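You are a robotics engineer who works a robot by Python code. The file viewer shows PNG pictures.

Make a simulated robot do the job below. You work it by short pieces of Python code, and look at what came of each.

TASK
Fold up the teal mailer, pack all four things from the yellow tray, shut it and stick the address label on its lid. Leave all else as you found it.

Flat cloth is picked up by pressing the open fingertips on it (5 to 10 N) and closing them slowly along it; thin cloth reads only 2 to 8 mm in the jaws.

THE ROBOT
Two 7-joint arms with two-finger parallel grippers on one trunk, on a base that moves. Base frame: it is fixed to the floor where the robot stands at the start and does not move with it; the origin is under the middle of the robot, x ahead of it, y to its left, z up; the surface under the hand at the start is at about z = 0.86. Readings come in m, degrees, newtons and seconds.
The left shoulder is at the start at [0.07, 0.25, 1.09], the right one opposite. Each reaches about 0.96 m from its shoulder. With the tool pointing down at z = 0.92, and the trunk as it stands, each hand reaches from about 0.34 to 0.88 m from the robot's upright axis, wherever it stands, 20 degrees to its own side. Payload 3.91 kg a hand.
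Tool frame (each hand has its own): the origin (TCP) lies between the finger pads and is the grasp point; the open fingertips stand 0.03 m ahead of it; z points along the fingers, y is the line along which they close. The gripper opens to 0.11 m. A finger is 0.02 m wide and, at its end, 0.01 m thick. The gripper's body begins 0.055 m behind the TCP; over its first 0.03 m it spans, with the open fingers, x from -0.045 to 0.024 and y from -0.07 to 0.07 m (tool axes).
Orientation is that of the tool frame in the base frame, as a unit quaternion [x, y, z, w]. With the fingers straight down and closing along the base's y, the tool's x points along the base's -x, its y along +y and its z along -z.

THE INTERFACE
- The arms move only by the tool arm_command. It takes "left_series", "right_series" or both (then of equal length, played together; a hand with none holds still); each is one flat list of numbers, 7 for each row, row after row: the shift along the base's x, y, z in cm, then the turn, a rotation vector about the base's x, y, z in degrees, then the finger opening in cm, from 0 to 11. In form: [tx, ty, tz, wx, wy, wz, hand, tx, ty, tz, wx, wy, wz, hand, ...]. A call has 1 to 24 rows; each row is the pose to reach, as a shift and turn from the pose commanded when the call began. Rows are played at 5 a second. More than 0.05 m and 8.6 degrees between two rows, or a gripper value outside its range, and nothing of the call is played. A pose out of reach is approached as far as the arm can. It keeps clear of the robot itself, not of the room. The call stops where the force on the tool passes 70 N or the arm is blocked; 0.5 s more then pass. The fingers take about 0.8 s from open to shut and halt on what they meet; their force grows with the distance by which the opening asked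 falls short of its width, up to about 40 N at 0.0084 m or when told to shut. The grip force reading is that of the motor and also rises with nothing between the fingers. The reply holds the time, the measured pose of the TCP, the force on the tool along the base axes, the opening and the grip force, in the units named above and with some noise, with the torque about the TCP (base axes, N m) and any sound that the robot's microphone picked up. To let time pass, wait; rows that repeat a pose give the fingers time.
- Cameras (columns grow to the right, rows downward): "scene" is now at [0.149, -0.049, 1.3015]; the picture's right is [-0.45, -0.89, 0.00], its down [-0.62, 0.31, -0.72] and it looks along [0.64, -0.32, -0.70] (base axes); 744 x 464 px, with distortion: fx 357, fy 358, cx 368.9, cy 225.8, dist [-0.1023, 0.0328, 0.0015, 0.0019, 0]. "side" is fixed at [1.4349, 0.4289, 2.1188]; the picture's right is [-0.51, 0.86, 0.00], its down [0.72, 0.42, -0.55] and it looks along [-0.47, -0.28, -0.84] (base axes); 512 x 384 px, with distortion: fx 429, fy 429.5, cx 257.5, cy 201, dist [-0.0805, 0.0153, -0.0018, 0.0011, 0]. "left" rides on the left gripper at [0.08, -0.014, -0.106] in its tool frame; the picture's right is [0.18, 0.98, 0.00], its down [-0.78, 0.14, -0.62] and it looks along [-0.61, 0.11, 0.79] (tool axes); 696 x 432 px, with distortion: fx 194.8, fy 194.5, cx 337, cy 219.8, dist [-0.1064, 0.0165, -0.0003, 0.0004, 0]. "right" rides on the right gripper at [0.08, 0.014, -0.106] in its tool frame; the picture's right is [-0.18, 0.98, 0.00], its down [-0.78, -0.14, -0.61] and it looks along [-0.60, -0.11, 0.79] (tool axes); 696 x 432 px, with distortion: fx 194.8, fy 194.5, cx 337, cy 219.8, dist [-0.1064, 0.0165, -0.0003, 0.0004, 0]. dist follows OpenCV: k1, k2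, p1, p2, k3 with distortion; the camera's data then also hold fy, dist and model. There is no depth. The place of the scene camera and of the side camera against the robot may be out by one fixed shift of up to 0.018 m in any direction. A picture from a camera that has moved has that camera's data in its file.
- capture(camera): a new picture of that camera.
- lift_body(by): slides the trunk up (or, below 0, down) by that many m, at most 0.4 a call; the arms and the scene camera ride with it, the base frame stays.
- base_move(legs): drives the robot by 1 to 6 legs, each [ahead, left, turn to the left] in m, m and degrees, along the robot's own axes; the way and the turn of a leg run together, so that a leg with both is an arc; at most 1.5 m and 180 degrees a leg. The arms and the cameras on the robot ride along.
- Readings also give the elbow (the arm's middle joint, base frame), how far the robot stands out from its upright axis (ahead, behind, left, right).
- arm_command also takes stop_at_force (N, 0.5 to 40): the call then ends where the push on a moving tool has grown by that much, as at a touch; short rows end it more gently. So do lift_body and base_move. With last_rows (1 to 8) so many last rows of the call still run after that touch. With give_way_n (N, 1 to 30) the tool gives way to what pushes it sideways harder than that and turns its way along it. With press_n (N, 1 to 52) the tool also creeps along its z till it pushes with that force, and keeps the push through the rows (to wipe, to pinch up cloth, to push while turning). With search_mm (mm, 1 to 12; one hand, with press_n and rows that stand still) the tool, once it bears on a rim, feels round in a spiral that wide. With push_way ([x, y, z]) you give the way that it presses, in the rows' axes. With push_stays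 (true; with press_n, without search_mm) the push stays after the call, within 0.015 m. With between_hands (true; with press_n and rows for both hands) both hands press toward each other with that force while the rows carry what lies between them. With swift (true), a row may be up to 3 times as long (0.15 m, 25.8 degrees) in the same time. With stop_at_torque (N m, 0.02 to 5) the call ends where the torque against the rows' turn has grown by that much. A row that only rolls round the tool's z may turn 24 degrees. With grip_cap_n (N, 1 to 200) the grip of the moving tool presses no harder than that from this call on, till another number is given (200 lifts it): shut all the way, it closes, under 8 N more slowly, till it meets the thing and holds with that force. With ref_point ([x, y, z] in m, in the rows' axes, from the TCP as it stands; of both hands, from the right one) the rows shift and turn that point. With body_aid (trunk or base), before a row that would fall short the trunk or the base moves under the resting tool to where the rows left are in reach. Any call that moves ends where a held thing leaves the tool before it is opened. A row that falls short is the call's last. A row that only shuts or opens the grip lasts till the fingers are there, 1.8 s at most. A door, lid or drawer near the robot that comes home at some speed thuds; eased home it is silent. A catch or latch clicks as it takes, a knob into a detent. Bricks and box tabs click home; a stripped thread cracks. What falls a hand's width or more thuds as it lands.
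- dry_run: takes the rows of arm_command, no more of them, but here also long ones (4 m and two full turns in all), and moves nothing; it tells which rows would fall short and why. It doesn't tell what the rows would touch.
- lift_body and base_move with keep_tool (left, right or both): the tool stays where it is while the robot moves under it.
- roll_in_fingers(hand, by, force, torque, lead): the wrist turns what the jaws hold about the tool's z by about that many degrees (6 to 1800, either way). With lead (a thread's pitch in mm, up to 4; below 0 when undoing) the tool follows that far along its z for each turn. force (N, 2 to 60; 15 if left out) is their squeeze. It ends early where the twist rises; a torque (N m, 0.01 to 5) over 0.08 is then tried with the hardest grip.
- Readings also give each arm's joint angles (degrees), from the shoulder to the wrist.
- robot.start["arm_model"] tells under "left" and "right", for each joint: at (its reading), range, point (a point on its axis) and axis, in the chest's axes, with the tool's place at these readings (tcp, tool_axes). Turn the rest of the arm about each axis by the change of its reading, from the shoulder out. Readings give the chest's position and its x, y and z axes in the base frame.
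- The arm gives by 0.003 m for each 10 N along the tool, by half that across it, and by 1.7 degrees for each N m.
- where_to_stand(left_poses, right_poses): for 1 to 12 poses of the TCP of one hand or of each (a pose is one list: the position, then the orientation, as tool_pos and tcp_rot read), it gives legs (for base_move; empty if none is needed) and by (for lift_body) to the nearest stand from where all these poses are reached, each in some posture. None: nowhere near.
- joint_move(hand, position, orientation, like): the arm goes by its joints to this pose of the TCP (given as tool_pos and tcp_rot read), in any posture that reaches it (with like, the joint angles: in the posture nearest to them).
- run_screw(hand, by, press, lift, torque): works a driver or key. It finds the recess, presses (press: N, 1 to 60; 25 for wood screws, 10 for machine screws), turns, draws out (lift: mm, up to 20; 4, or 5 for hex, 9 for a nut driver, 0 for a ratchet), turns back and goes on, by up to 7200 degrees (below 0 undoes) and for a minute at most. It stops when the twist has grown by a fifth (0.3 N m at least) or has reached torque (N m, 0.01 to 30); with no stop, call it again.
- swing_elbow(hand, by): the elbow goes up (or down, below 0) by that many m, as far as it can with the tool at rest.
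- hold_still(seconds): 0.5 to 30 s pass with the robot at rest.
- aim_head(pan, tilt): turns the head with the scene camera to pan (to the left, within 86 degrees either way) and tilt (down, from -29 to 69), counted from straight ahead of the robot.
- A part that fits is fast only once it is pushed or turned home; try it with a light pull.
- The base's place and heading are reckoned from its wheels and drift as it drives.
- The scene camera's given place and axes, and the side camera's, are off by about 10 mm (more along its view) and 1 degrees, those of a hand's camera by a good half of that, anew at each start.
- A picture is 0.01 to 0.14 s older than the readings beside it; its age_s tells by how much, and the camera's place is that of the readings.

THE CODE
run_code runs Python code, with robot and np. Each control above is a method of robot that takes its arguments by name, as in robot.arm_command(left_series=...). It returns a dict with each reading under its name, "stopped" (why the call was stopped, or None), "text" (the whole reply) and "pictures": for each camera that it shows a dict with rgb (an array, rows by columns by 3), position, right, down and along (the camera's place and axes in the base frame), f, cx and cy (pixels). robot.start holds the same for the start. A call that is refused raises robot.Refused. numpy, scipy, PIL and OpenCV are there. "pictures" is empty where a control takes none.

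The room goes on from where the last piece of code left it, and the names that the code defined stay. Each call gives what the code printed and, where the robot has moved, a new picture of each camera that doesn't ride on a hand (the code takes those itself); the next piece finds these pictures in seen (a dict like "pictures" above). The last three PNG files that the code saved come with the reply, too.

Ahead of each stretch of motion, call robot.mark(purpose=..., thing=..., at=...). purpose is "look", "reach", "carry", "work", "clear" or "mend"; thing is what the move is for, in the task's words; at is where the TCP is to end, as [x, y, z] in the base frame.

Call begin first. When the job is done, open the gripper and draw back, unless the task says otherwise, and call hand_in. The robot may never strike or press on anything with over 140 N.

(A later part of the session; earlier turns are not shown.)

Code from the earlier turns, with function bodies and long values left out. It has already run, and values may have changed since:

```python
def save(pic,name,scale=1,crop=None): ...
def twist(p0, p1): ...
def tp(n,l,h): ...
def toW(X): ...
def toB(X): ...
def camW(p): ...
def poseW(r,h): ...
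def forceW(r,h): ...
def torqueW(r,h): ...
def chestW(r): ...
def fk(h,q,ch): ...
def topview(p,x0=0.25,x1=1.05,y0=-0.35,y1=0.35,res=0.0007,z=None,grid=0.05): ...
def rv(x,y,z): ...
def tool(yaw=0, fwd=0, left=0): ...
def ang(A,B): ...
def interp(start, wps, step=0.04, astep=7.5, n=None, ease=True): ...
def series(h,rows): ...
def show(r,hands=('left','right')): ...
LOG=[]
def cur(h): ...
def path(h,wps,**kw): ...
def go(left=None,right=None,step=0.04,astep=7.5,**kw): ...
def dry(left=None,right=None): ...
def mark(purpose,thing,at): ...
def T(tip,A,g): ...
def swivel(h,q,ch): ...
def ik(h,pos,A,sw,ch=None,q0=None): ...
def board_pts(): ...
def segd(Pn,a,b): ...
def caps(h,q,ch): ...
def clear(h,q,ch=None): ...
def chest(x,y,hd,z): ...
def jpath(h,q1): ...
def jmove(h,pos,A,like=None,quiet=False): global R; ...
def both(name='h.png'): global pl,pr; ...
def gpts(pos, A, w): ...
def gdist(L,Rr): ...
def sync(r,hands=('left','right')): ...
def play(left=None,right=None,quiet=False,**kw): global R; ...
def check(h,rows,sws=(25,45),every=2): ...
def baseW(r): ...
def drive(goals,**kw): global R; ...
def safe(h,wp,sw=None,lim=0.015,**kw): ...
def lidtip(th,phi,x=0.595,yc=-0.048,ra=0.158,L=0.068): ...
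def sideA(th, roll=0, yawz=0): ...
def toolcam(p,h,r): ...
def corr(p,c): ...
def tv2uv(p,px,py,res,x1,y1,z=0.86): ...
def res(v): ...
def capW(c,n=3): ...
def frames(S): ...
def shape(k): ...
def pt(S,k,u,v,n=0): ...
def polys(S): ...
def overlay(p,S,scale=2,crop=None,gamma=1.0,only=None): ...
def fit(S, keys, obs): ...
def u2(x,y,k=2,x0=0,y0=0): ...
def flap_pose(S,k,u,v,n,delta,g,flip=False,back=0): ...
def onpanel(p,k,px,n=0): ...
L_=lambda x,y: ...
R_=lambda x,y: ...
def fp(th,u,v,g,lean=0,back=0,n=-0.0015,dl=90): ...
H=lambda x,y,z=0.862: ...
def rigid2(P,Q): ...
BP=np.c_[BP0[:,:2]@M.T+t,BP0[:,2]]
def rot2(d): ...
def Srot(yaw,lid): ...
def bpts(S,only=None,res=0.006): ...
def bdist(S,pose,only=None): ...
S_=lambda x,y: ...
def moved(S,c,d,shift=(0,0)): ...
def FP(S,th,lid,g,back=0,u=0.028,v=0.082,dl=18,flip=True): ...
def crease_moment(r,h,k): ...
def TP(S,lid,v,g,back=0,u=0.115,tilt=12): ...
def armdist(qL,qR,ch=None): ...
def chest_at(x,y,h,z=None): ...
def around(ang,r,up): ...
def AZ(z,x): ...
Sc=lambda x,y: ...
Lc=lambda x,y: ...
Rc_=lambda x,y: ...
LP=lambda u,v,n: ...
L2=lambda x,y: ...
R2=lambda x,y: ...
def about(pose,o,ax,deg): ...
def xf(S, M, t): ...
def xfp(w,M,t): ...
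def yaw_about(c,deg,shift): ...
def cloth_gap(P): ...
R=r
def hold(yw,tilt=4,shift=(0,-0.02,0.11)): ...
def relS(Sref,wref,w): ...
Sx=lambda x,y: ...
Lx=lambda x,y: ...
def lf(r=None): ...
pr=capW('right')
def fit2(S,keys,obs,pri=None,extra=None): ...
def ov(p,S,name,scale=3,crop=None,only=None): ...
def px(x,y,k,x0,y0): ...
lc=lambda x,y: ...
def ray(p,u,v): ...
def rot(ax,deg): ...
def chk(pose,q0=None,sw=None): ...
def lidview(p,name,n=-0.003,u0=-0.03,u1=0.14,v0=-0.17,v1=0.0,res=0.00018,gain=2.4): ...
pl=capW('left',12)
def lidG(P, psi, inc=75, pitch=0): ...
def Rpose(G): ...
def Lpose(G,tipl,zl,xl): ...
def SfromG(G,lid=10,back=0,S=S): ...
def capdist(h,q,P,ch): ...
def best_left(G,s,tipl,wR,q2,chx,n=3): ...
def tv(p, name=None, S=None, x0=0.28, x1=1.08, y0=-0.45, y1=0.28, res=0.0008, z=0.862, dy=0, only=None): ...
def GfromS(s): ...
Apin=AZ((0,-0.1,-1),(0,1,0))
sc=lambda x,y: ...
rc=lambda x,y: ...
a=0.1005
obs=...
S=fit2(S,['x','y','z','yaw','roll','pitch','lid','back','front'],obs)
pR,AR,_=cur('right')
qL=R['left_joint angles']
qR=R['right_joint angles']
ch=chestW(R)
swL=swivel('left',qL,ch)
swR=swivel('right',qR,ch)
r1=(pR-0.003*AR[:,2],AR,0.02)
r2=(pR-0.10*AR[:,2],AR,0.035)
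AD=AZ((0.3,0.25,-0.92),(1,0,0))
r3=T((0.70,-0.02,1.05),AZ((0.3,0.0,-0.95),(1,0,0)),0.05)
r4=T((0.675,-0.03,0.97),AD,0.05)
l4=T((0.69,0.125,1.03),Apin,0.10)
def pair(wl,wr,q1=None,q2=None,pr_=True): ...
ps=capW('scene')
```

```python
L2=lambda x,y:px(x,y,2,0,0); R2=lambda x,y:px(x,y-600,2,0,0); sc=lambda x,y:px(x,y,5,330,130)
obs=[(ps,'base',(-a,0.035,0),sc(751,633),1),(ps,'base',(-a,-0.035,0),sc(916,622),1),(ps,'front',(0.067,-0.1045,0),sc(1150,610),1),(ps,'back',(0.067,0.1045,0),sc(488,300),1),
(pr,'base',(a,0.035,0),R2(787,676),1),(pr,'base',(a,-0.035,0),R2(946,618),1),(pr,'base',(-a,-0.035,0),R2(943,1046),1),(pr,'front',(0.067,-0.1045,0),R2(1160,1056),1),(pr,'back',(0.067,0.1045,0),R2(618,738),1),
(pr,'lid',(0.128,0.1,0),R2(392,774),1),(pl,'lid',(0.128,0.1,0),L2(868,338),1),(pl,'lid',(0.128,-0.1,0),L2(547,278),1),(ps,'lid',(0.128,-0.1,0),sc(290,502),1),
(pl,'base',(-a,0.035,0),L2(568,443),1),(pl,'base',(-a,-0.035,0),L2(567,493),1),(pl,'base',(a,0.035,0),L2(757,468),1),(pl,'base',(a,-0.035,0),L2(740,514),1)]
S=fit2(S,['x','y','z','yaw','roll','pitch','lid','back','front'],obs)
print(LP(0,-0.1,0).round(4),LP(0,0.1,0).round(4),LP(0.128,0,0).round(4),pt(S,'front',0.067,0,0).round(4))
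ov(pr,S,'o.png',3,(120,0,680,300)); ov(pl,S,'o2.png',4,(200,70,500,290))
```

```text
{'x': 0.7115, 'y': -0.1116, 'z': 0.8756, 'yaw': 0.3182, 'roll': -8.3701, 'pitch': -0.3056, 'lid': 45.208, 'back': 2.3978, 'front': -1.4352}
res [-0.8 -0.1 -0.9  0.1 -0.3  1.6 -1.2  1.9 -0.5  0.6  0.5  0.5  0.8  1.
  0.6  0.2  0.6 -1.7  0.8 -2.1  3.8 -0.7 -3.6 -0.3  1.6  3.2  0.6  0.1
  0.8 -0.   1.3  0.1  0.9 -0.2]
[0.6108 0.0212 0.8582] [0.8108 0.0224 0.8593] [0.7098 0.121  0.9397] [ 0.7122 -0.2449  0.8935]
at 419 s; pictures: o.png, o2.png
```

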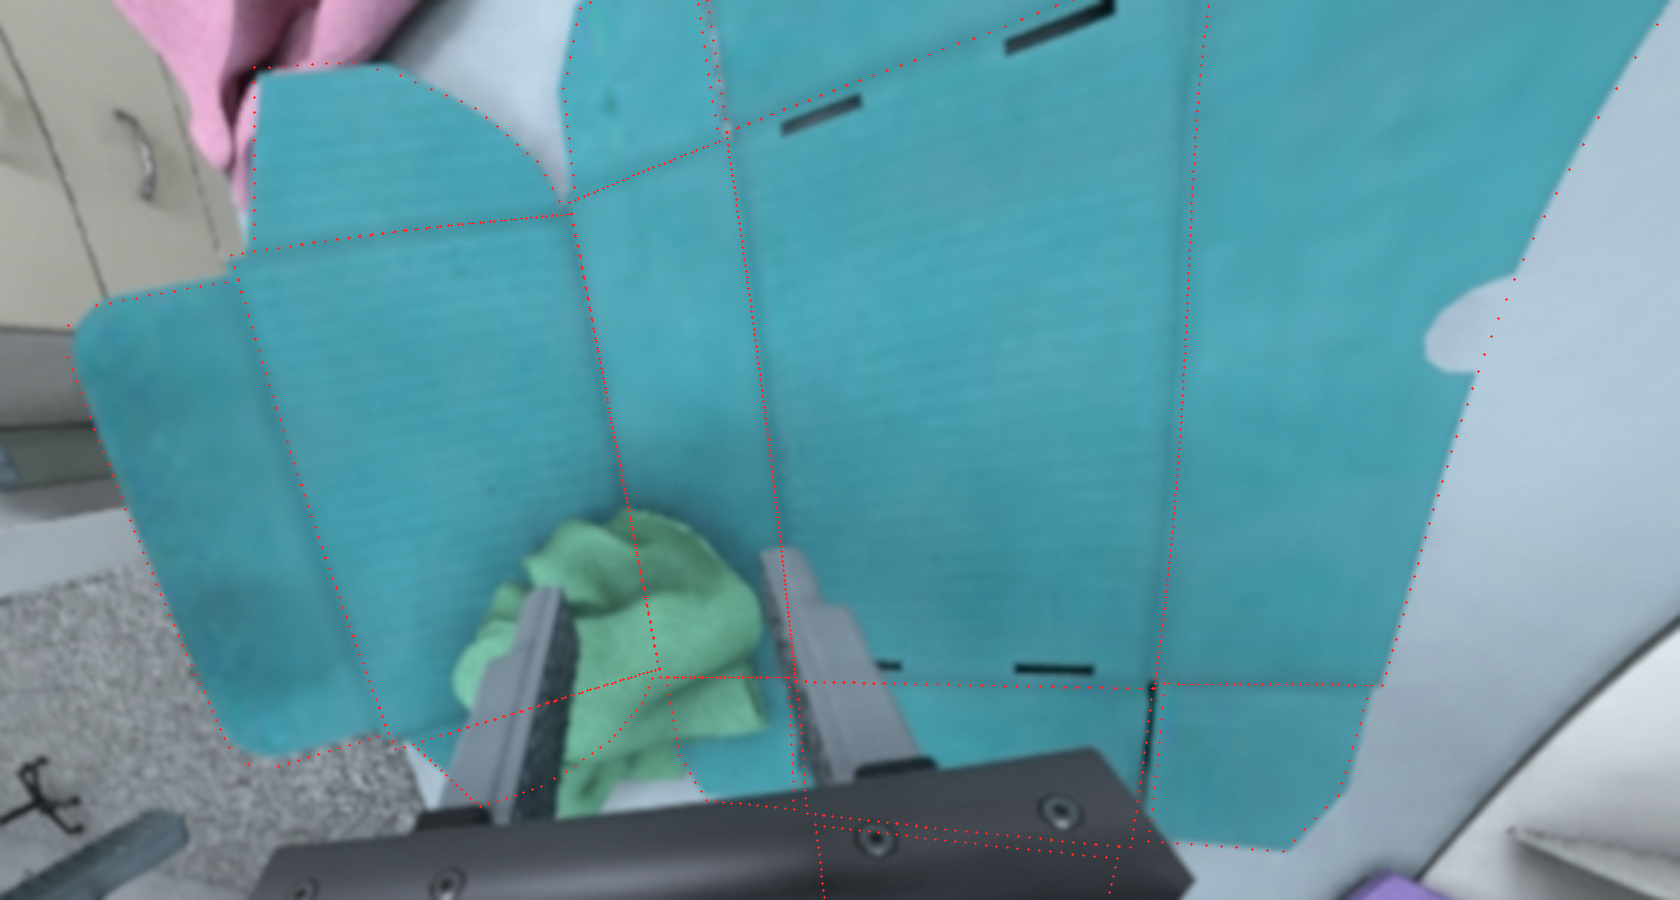

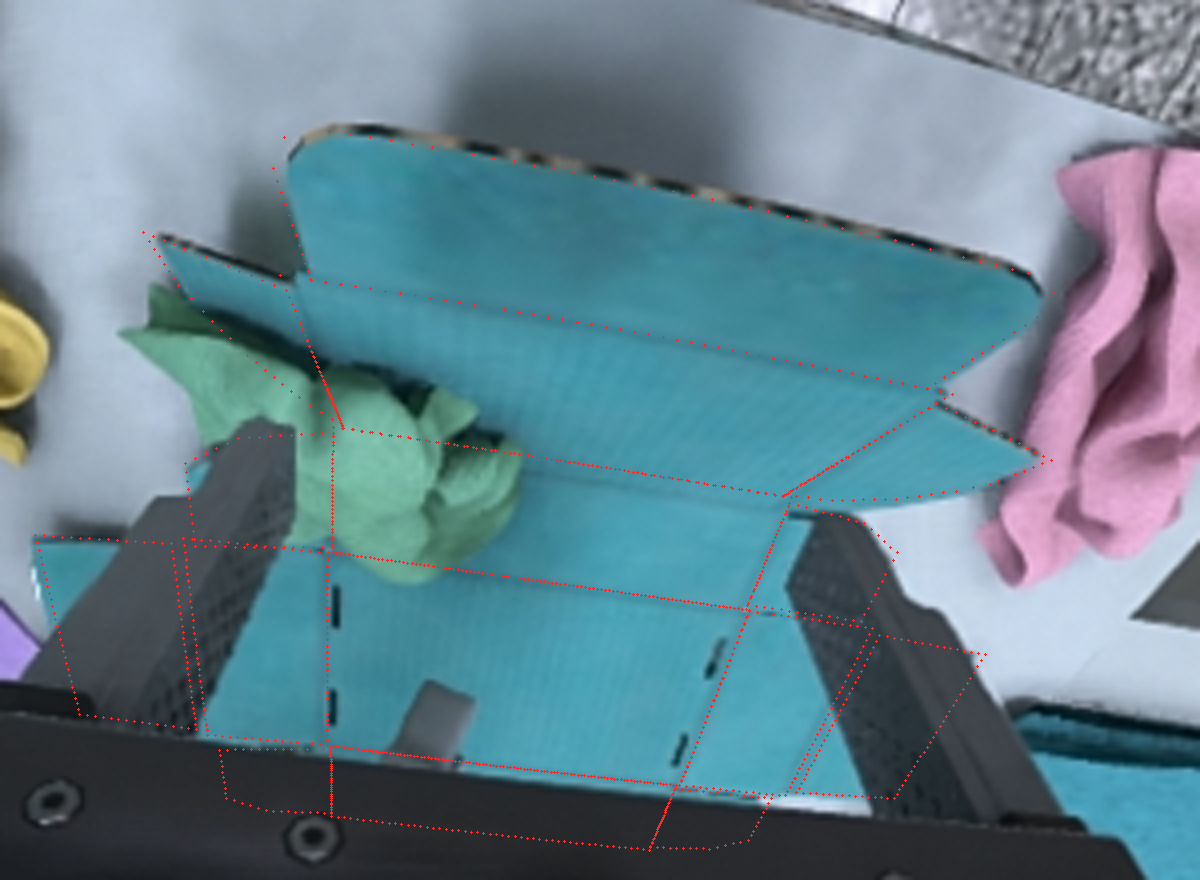

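```python
wl=[T((0.69,0.129,0.958),Apin,0.10),T((0.69,0.143,0.937),Apin,0.10),T((0.69,0.154,0.912),Apin,0.10),T((0.69,0.161,0.884),Apin,0.10),T((0.69,0.163,0.867),Apin,0.10)]
mark('work','teal mailer, held down',wl[-1][0])
r=go(left=wl,step=0.02,quiet=True)
w=cur('left')
r=play(left=[w,w,w],press_n=28,push_way=[0,0,-1],push_stays=True)
both('a.png'); ps=capW('scene'); save(ps,'s.png',5,crop=(330,130,580,330))
```

```text
t 422.6 stopped: None
  left tcp [0.6881 0.1649 0.8926] tip [0.6882 0.162  0.8627] z [ 0.  -0.1 -1. ] F [ 1.1  3.3 23.4] T [0.25 0.36 0.05] w 0.0996 gf 0.2 
     elbow [0.4  0.42 1.1 ] [56.6, 3.0, -61.2, 55.6, -127.8, 86.2, 131.5]
  >> left joints allow a turn about the tool's z of: [310.0, -50.0]
at 423 s; pictures: scene, side, a.png, s.png
```

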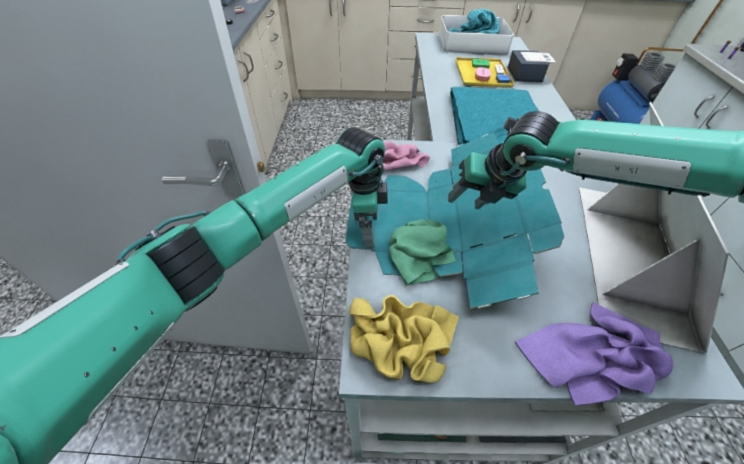

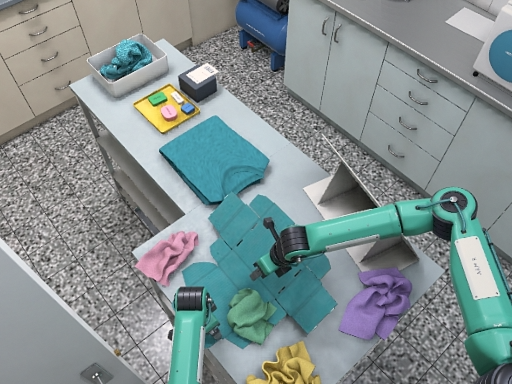

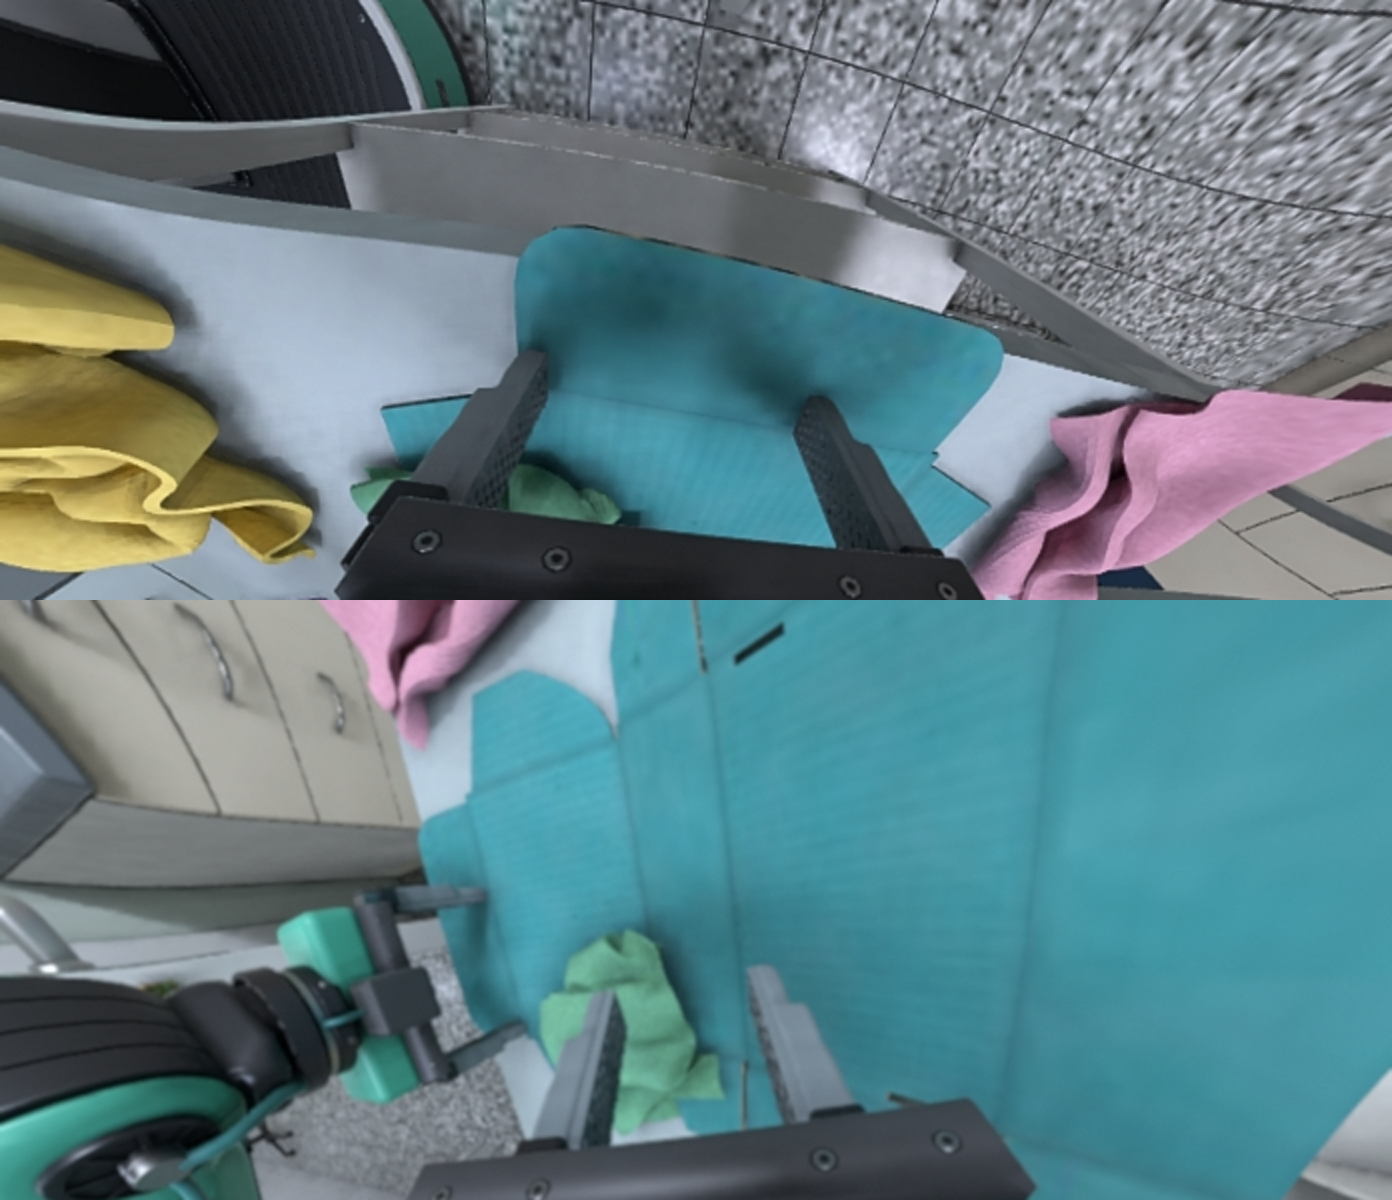

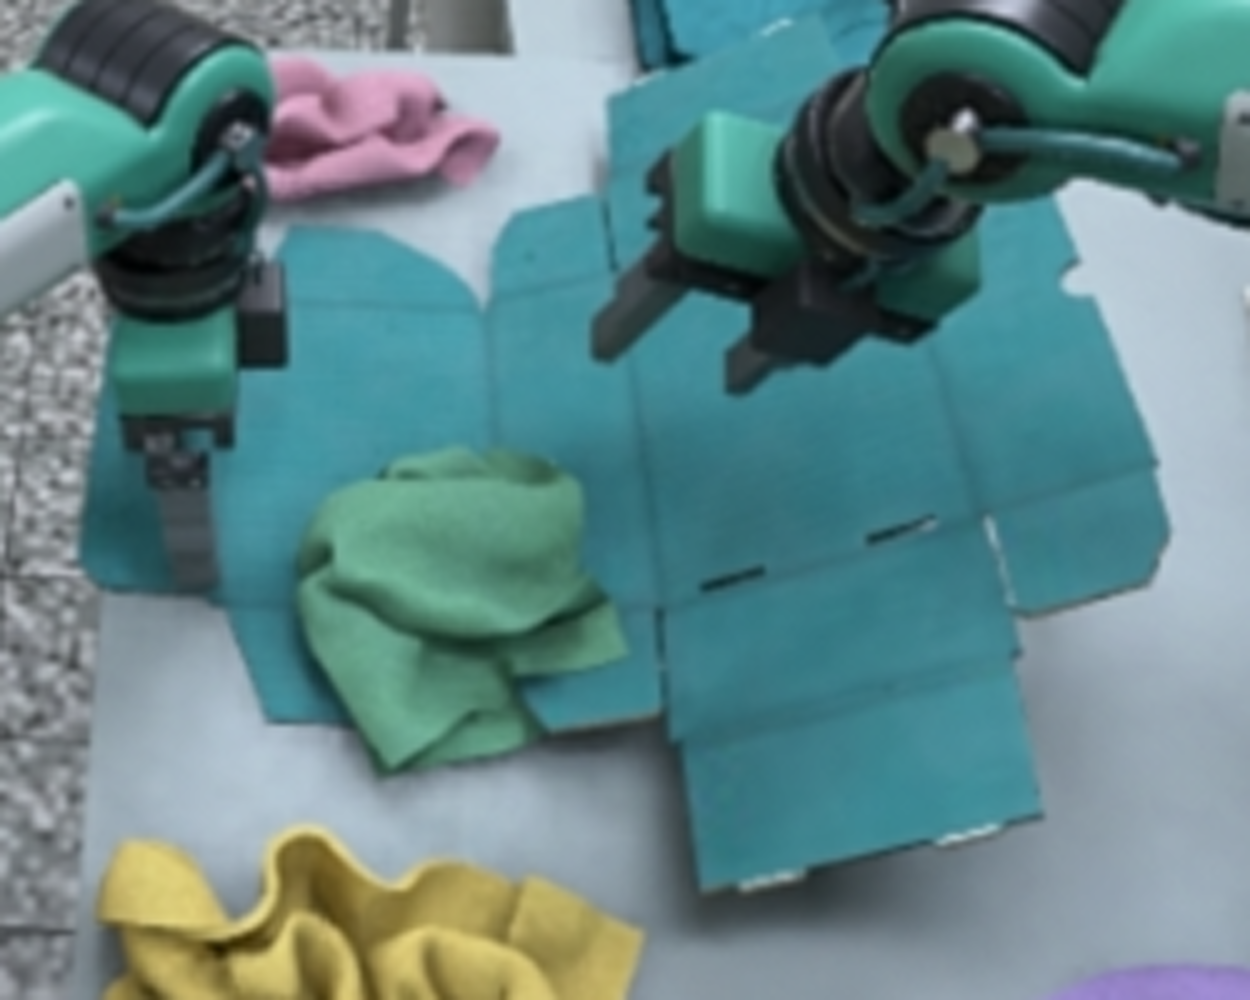

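```python
sc=lambda x,y:px(x,y,5,330,130)
obs=[(ps,'base',(-a,0.035,0),sc(732,578),1),(ps,'base',(-a,-0.035,0),sc(900,530),1),(ps,'front',(0.067,-0.1045,0),sc(1157,465),1),(ps,'back',(0.067,0.1045,0),sc(485,312),1),
(pr,'base',(a,0.035,0),R2(759,644),1),(pr,'back',(0.067,0.1045,0),R2(618,738),1),(pr,'base',(0.1065,0.0675,0),R2(706,673),1),(pr,'base',(-0.1065,0.0675,0),R2(744,1063),1),
(pr,'lid',(0.128,0.1,0),R2(466,794),1),(pl,'lid',(0.128,0.1,0),L2(938,455),0.5),(ps,'lid',(0.128,-0.1,0),sc(217,604),1)]
S.update(lid=20,roll=-20)
S=fit2(S,['x','y','z','yaw','roll','pitch','lid','back','front'],obs,pri={'front':3},extra=lambda s:[(pt(s,'lid',0.128,vv,0)[2]-0.862)/0.001 for vv in (-0.08,0.08)])
print(LP(0,-0.1,0).round(4),LP(0,0.1,0).round(4),LP(0.128,0,0).round(4),pt(S,'back',0,0,0).round(4),pt(S,'front',0,0,0).round(4),pt(S,'front',0.067,0,0).round(4))
sd=capW('side'); ov(pr,S,'o.png',7,(230,130,400,280)); save(sd,'d.png',10,crop=(200,265,310,360))
tv(ps,'t1.png',None,x0=0.5,x1=0.85,y0=-0.15,y1=0.2,res=0.0004,z=0.88);
```

```text
{'x': 0.7132, 'y': -0.0944, 'z': 0.9229, 'yaw': -0.8422, 'roll': -30.254, 'pitch': 0.6292, 'lid': 26.9321, 'back': 4.4281, 'front': -1.0285}
res [-0.3 -0.6 -0.3 -0.4  0.2  0.1 -0.7 -1.1 -0.8  2.9  1.7 -3.8 -1.2 -0.6
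  2.1  1.   0.8  0.2  1.6  0.2 -0.8  1.6  0.1  1.1 -0.6]
[0.6146 0.026  0.8608] [0.8146 0.0225 0.8587] [0.7169 0.1522 0.8622] [ 0.7139 -0.0361  0.8889] [ 0.7125 -0.1527  0.9569] [ 0.7118 -0.2111  0.9897]
at 423 s; pictures: o.png, d.png, t1.png
```

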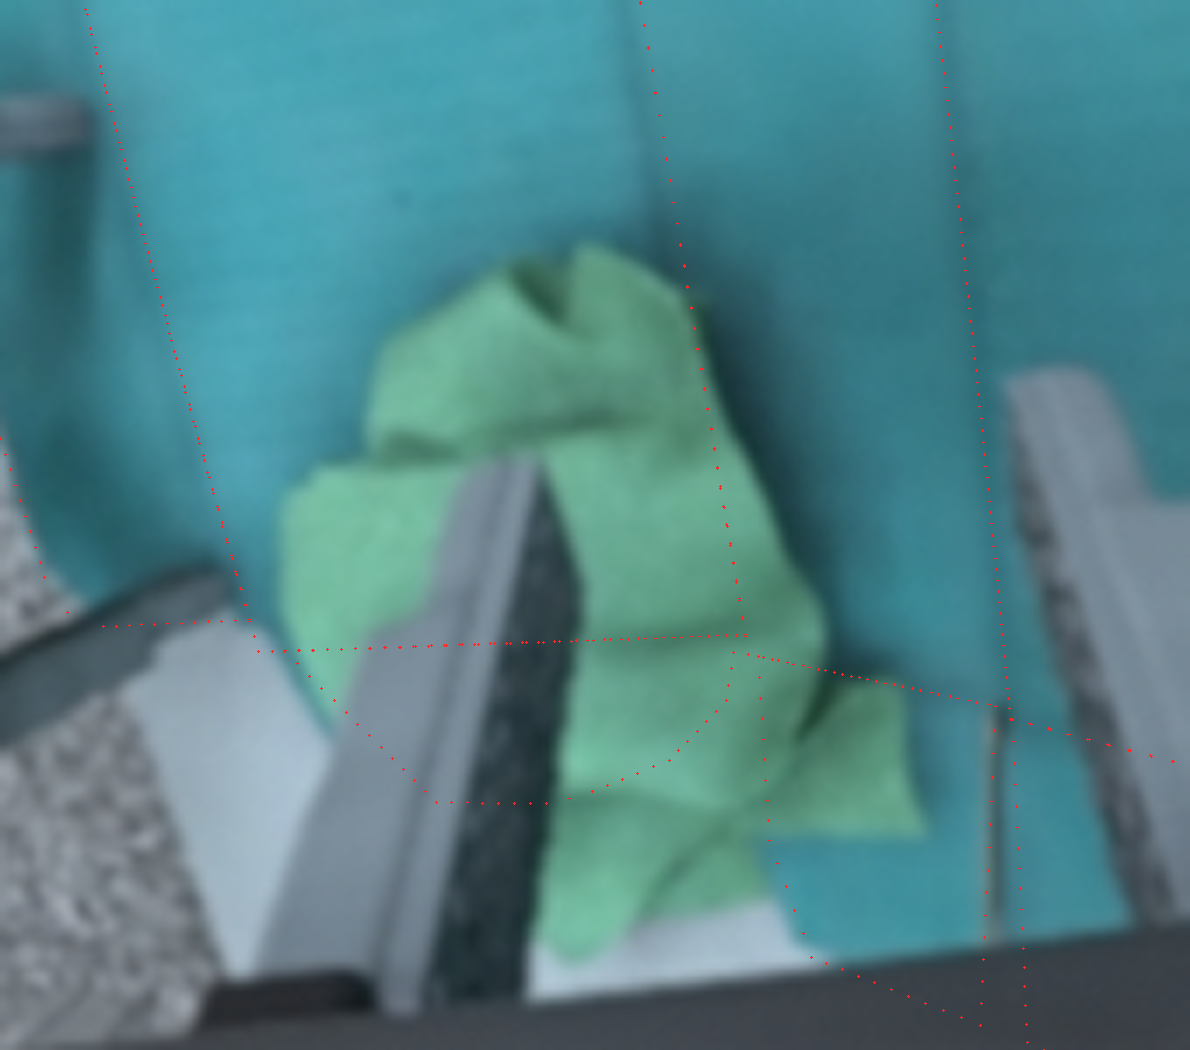

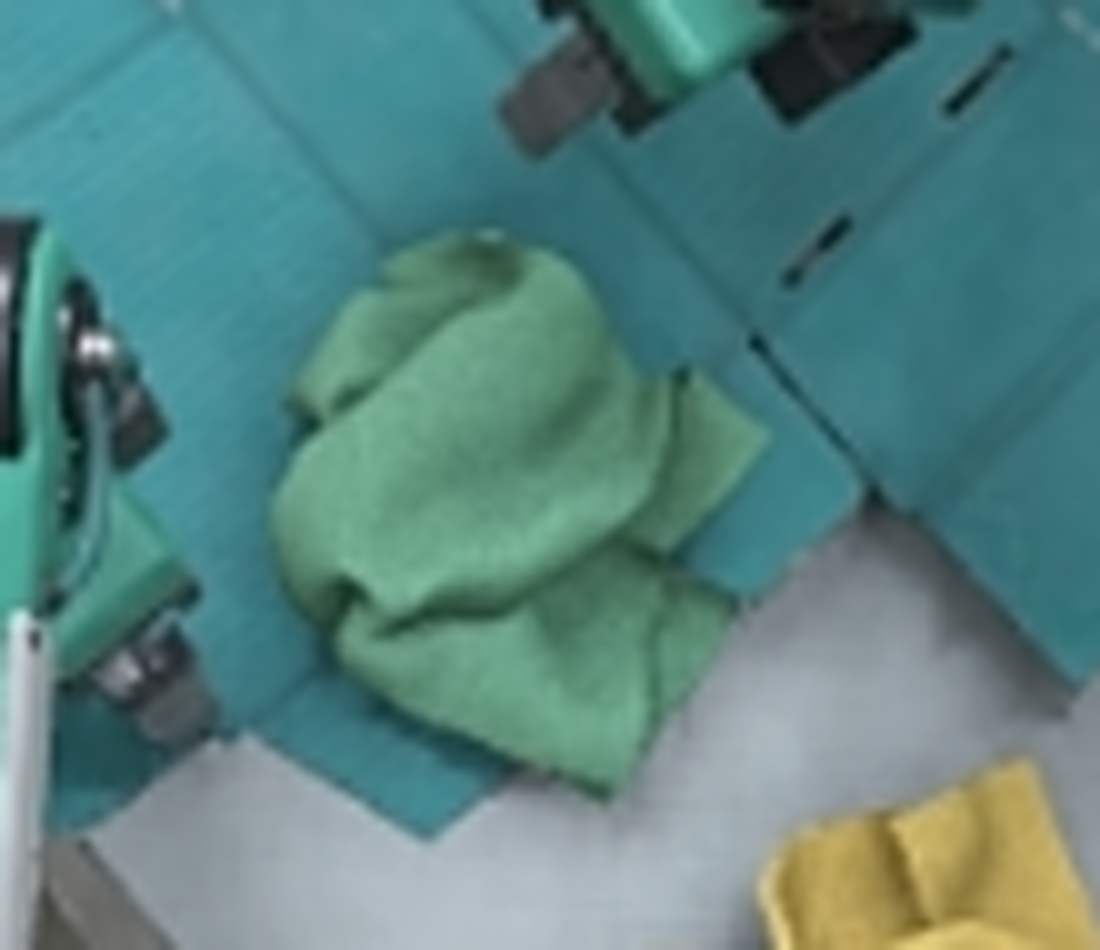

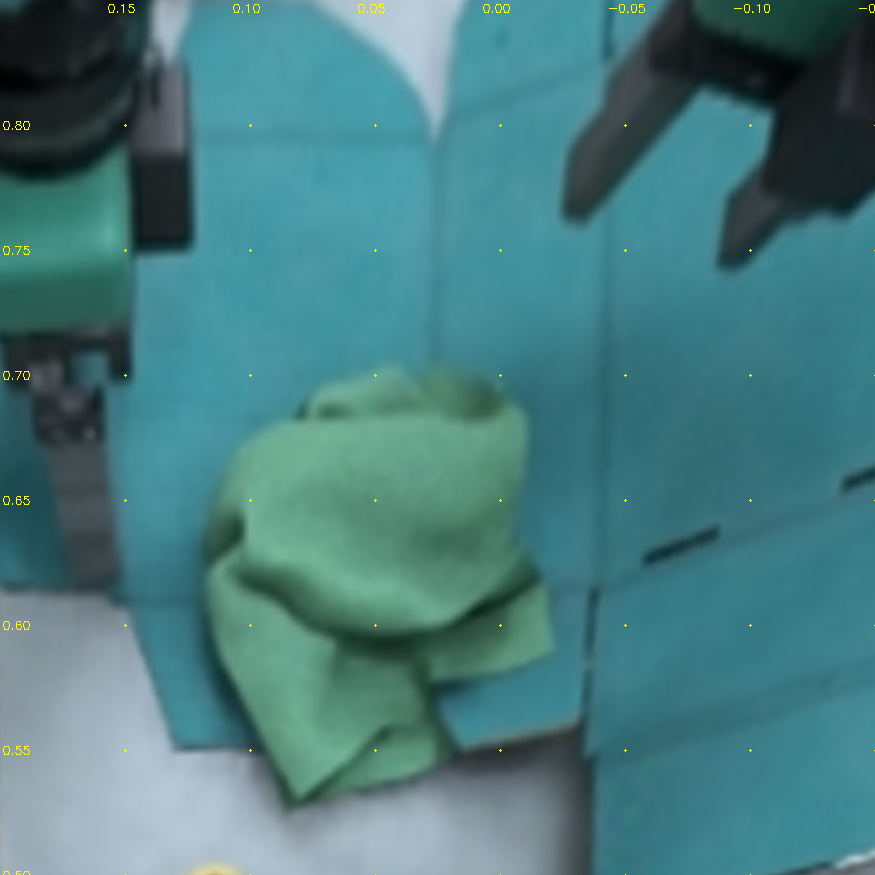

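```python
qL=R['left_joint angles']; qR=R['right_joint angles']; ch=chestW(R); swL=swivel('left',qL,ch); swR=swivel('right',qR,ch)
AG=AZ((0.05,0.27,-0.96),(0.1,-1,0))
print(AG.round(2))
g0=T((0.668,0.02,0.935),AG,0.07); g1=T((0.667,0.040,0.871),AG,0.07)
wl=cur('left'); wl=(wl[0],wl[1],0.10)
for w in (g0,g1): 
    m=pair(wl,w); print(bdist(S,w)); assert m[0]>0.02
for tip,z in (((0.715,-0.005,0.876),(0.05,0.2,-1)),((0.69,-0.12,0.876),(0.1,-0.1,-1)),((0.675,-0.25,0.876),(0.15,-0.35,-1)),((0.675,-0.34,0.878),(0.15,-0.5,-1))):
    pair(wl,T(tip,AZ(z,(0.1,-1,0)),0.003))
print(dry(right=path('right',[g0,g1])))
```

```text
[[ 0.12 -0.99  0.05]
 [-0.96 -0.1   0.27]
 [-0.26 -0.08 -0.96]]
[  56.    2.  -62.   53. -128.   85.  131.] 0.0 [  84.   35. -105.   83.  -84.   57.  131.] 0.0 arm 0.077 g 0.066 door 0.148 board 0.068
(0.051, array([ 0.616, -0.018,  0.882]))
[  56.    2.  -62.   53. -128.   85.  131.] 0.0 [  78.   31. -105.   78.  -87.   53.  130.] 0.0 arm 0.052 g 0.051 door 0.148 board 0.044
(0.004, array([0.616, 0.026, 0.861]))
[  56.    2.  -62.   53. -128.   85.  131.] 0.0 [  78.   29. -104.   67.  -85.   58.  122.] 0.0 arm 0.089 g 0.083 door 0.148 board 0.052
[  56.    2.  -62.   53. -128.   85.  131.] 0.0 [  78.   38. -103.   77. -104.   67.  131.] 0.0 arm 0.162 g 0.147 door 0.148 board 0.035
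[  56.    2.  -62.   53. -128.   85.  131.] 0.0 [  74.   47. -101.   80. -118.   73.  130.] 0.0 arm 0.243 g 0.216 door 0.148 board -0.001
[  56.    2.  -62.   53. -128.   85.  131.] 0.0 [  72.   51.  -98.   76. -124.   74.  124.] 0.0 arm 0.307 g 0.275 door 0.148 board -0.028
every row is in reach
{'stopped': None, 'text': 'every row is in reach', 'every row is in reach': '', 'pictures': {}}
at 423 s; pictures: scene, side
```

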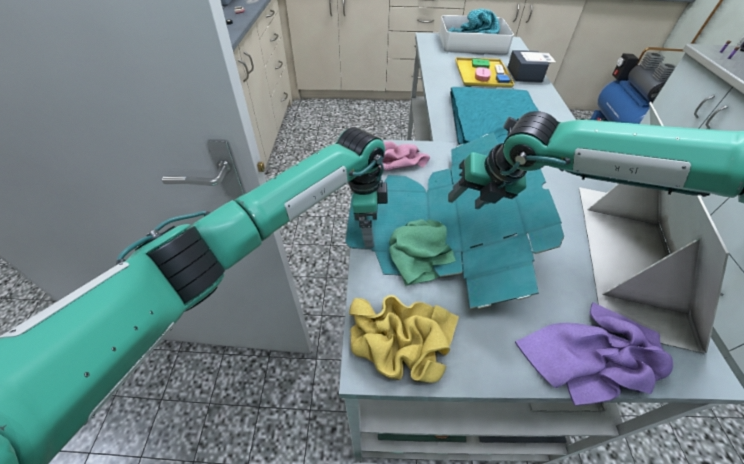

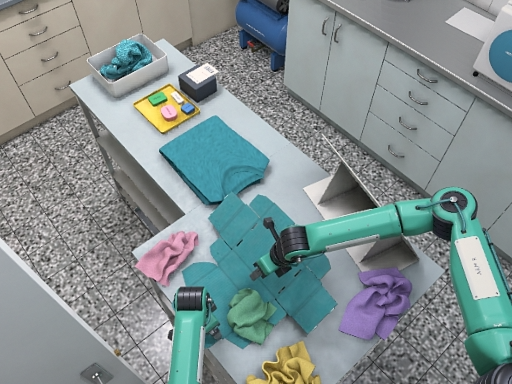

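```python
assert safe('right',[g0,g1]) is not False
mark('reach','green cloth caught on the mailer lid',g1[0])
r=go(right=[g0,g1],step=0.025,quiet=True)
g2=(g1[0],g1[1],0.0)
r=play(right=[(g1[0],g1[1],0.04),(g1[0],g1[1],0.015),g2])
print('left F',forceW(r,'left').round(1))
pr=capW('right'); save(pr,'r.png',3,crop=(130,30,560,330)); ps=capW('scene'); save(ps,'s.png',5,crop=(330,130,580,330))
```

```text
safe right clear 0.012 ik trouble False q [  78.   31. -105.   78.  -87.   53.  130.]
Traceback (most recent call last):
  File "code165", line 1, in <module>
    assert safe('right',[g0,g1]) is not False
           ~~~~^^^^^^^^^^^^^^^^^
  File "code43", line 9, in safe
    assert worst>lim,'too close'
           ^^^^^^^^^
AssertionError: too close
at 423 s; pictures: none, as the robot has not moved
```

```python
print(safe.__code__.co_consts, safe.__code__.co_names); print(swR, R['right_elbow'])
print(BP[BP[:,2]>1.12][[0,-1]], BP[:,0].min())
for sw in (swR-15,swR,swR+10,swR+20):
    out=[]
    for w in (g0,g1,T((0.715,-0.005,0.876),AZ((0.05,0.2,-1),(0.1,-1,0)),0),T((0.69,-0.12,0.91),AZ((0.05,0.0,-1),(0.1,-1,0)),0),T((0.675,-0.28,0.98),AZ((0.05,-0.2,-1),(0.1,-1,0)),0)):
        q,e=ik('right',w[0],w[1],sw,ch,qR); out.append((clear('right',q)[0].min(),fk('right',q,ch)[0][3].round(2).tolist()))
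    print(round(sw),out)
```

```text
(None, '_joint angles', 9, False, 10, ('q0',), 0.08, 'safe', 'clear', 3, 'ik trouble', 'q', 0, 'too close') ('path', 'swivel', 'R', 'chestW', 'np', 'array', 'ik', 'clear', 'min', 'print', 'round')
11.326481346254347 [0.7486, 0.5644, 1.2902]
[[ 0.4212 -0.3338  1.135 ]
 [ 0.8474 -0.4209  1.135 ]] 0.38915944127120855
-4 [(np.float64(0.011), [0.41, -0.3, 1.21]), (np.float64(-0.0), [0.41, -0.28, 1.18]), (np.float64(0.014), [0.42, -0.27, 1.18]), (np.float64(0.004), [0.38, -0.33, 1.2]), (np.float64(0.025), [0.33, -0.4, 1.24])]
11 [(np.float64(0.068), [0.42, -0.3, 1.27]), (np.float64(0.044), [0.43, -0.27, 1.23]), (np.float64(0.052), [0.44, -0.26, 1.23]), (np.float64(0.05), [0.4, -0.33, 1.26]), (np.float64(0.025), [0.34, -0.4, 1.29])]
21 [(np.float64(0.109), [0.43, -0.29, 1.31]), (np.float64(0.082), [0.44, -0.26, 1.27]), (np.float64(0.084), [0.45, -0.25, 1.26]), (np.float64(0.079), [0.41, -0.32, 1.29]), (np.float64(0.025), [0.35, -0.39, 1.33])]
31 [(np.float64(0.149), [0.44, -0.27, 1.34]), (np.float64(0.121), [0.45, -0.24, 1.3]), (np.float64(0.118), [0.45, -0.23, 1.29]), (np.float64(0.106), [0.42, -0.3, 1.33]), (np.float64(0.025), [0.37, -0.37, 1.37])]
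at 423 s; pictures: none, as the robot has not moved
```

```python
mark('reach','green cloth caught on the mailer lid',g1[0])
r=robot.swing_elbow(hand='right',by=0.055); 
def upd(r):
    global R
    R=r; LOG.append(r); return r
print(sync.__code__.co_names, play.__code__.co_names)
print(r['right_elbow'],r['left_force'],r['stopped'])
Rsave=R; R=r
safe('right',[g0,g1])
r=go(right=[g0,g1],step=0.025,quiet=True)
print('board',clear('right',r['right_joint angles'])[0])
g2=(g1[0],g1[1],0.0)
r=play(right=[(g1[0],g1[1],0.04),(g1[0],g1[1],0.015),g2])
print('left F',forceW(r,'left').round(1))
pr=capW('right'); save(pr,'r.png',3,crop=(130,30,560,330)); ps=capW('scene'); save(ps,'s.png',5,crop=(330,130,580,330))
```

```text
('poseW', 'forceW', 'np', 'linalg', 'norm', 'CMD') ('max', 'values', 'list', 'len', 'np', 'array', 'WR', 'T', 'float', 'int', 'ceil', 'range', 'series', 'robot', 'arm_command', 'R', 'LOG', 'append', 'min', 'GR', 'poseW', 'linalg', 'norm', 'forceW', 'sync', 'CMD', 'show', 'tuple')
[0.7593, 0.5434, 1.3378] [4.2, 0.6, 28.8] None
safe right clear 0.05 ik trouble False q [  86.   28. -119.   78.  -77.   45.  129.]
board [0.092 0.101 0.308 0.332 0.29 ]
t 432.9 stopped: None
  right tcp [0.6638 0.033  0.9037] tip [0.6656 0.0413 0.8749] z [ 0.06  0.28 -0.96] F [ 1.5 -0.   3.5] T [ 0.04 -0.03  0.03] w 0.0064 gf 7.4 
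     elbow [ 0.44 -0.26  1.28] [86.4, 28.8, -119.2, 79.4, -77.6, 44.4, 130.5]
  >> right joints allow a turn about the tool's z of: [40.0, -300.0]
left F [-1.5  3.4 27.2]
at 433 s; pictures: scene, side, r.png, s.png
```

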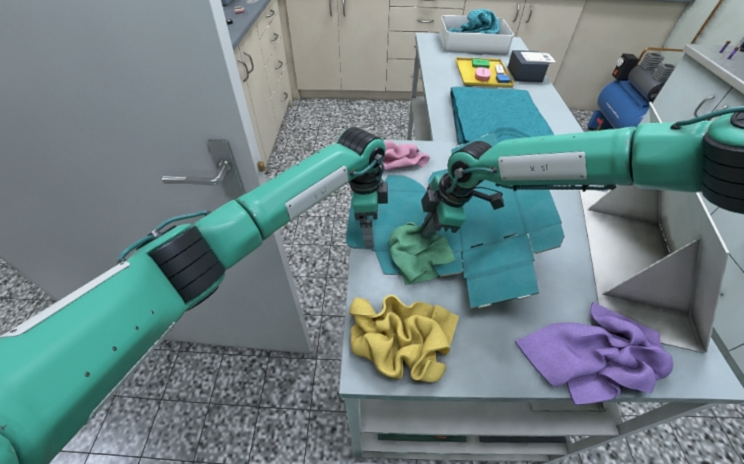

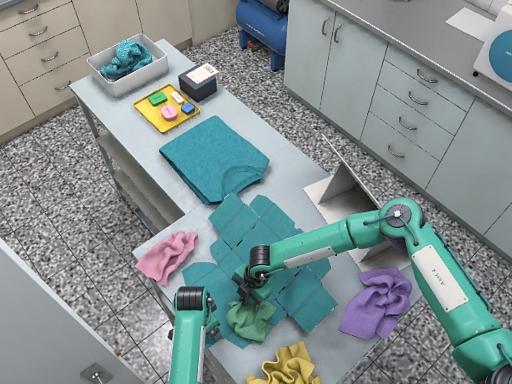

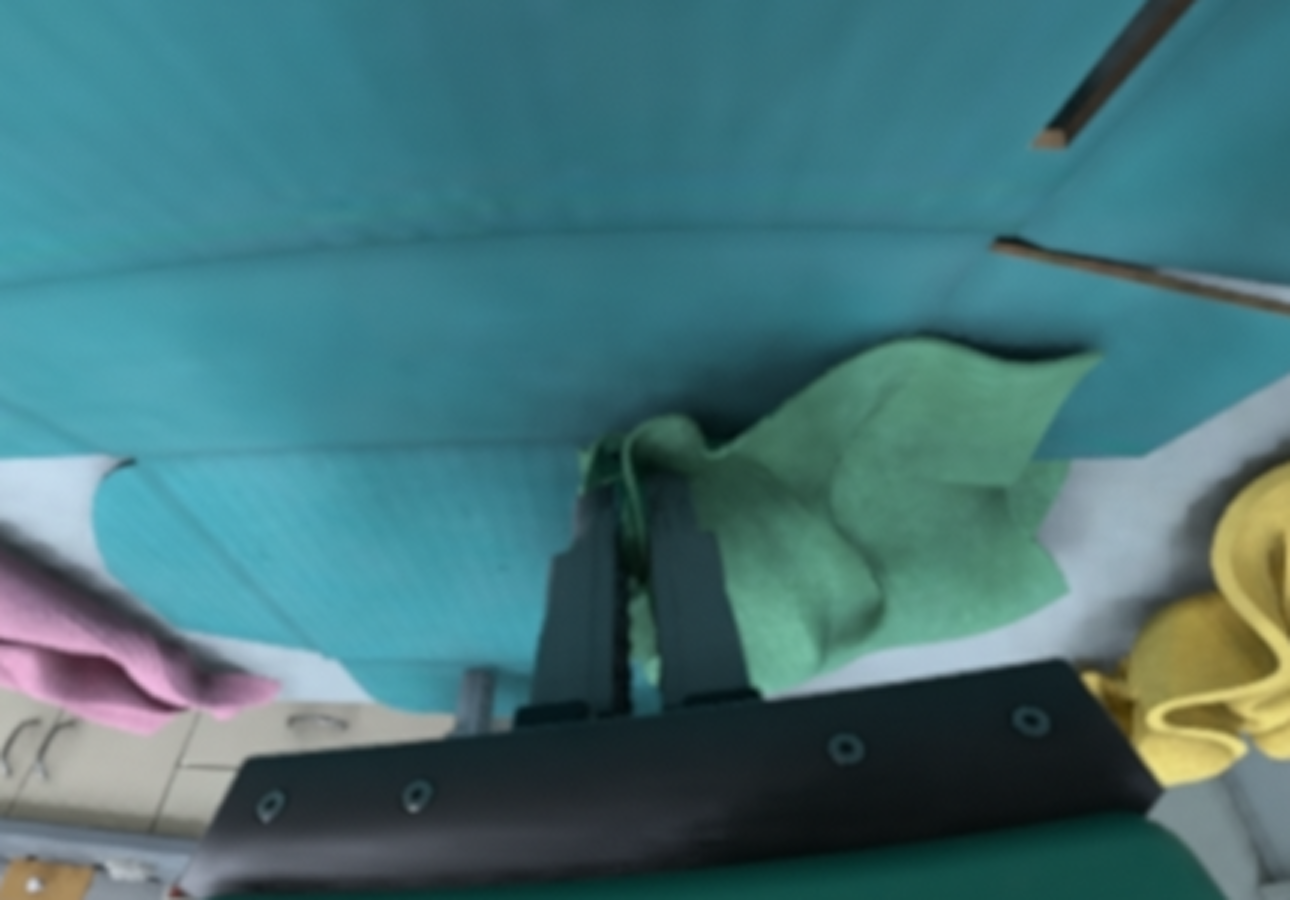

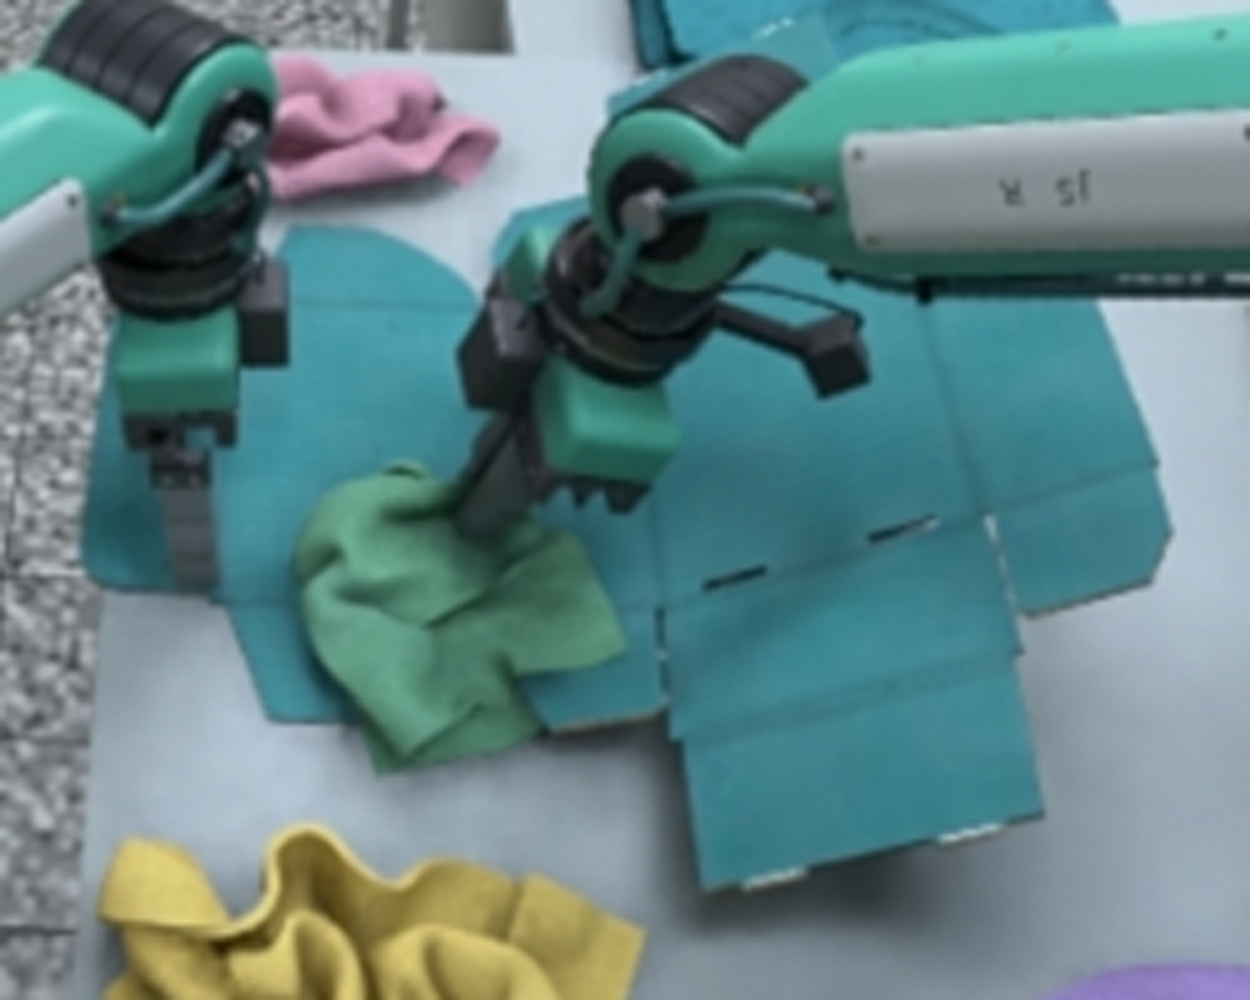

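```python
AG2=AZ((0.05,0.2,-1),(0.1,-1,0))
wp=[T((0.668,0.040,0.875),AG,0),T((0.725,0.028,0.876),AG,0),T((0.742,0.0,0.879),AG2,0),T((0.74,-0.04,0.888),AG2,0)]
mark('mend','green cloth caught on the mailer lid',wp[-1][0])
safe('right',wp)
r=go(right=wp,step=0.012,stop_at_force=14)
print('left F',forceW(r,'left').round(1),r['left_tool_pos'])
pr=capW('right'); save(pr,'r.png',3,crop=(130,30,560,330)); ps=capW('scene'); save(ps,'s.png',5,crop=(330,130,580,330))
```

```text
safe right clear 0.055 ik trouble False q [  85.   28. -116.   62.  -70.   54.  113.]
t 436.4 stopped: stopped in row 8 (right hand): the force on the tool changed by as much as was asked; the commanded pose now lies on the row's line, as far along as the tool got
  right tcp [0.719  0.0231 0.9045] tip [0.7201 0.0308 0.8755] z [ 0.04  0.26 -0.97] F [-5.8  4.5  0. ] T [0.1  0.12 0.1 ] w 0.0039 gf 39.7 
     elbow [ 0.45 -0.23  1.26] [83.6, 24.8, -115.0, 65.6, -71.6, 51.0, 119.7]
  >> right joints allow a turn about the tool's z of: [50.0, -290.0]
  >> stopped in row 8 (right hand): the force on the tool changed by as much as was asked; the commanded pose now lies on the row's line, as far along as the tool got
left F [ 2.9 -0.6 26.2] [1.1463, 0.1081, 0.8938]
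at 437 s; pictures: scene, side, r.png, s.png
```

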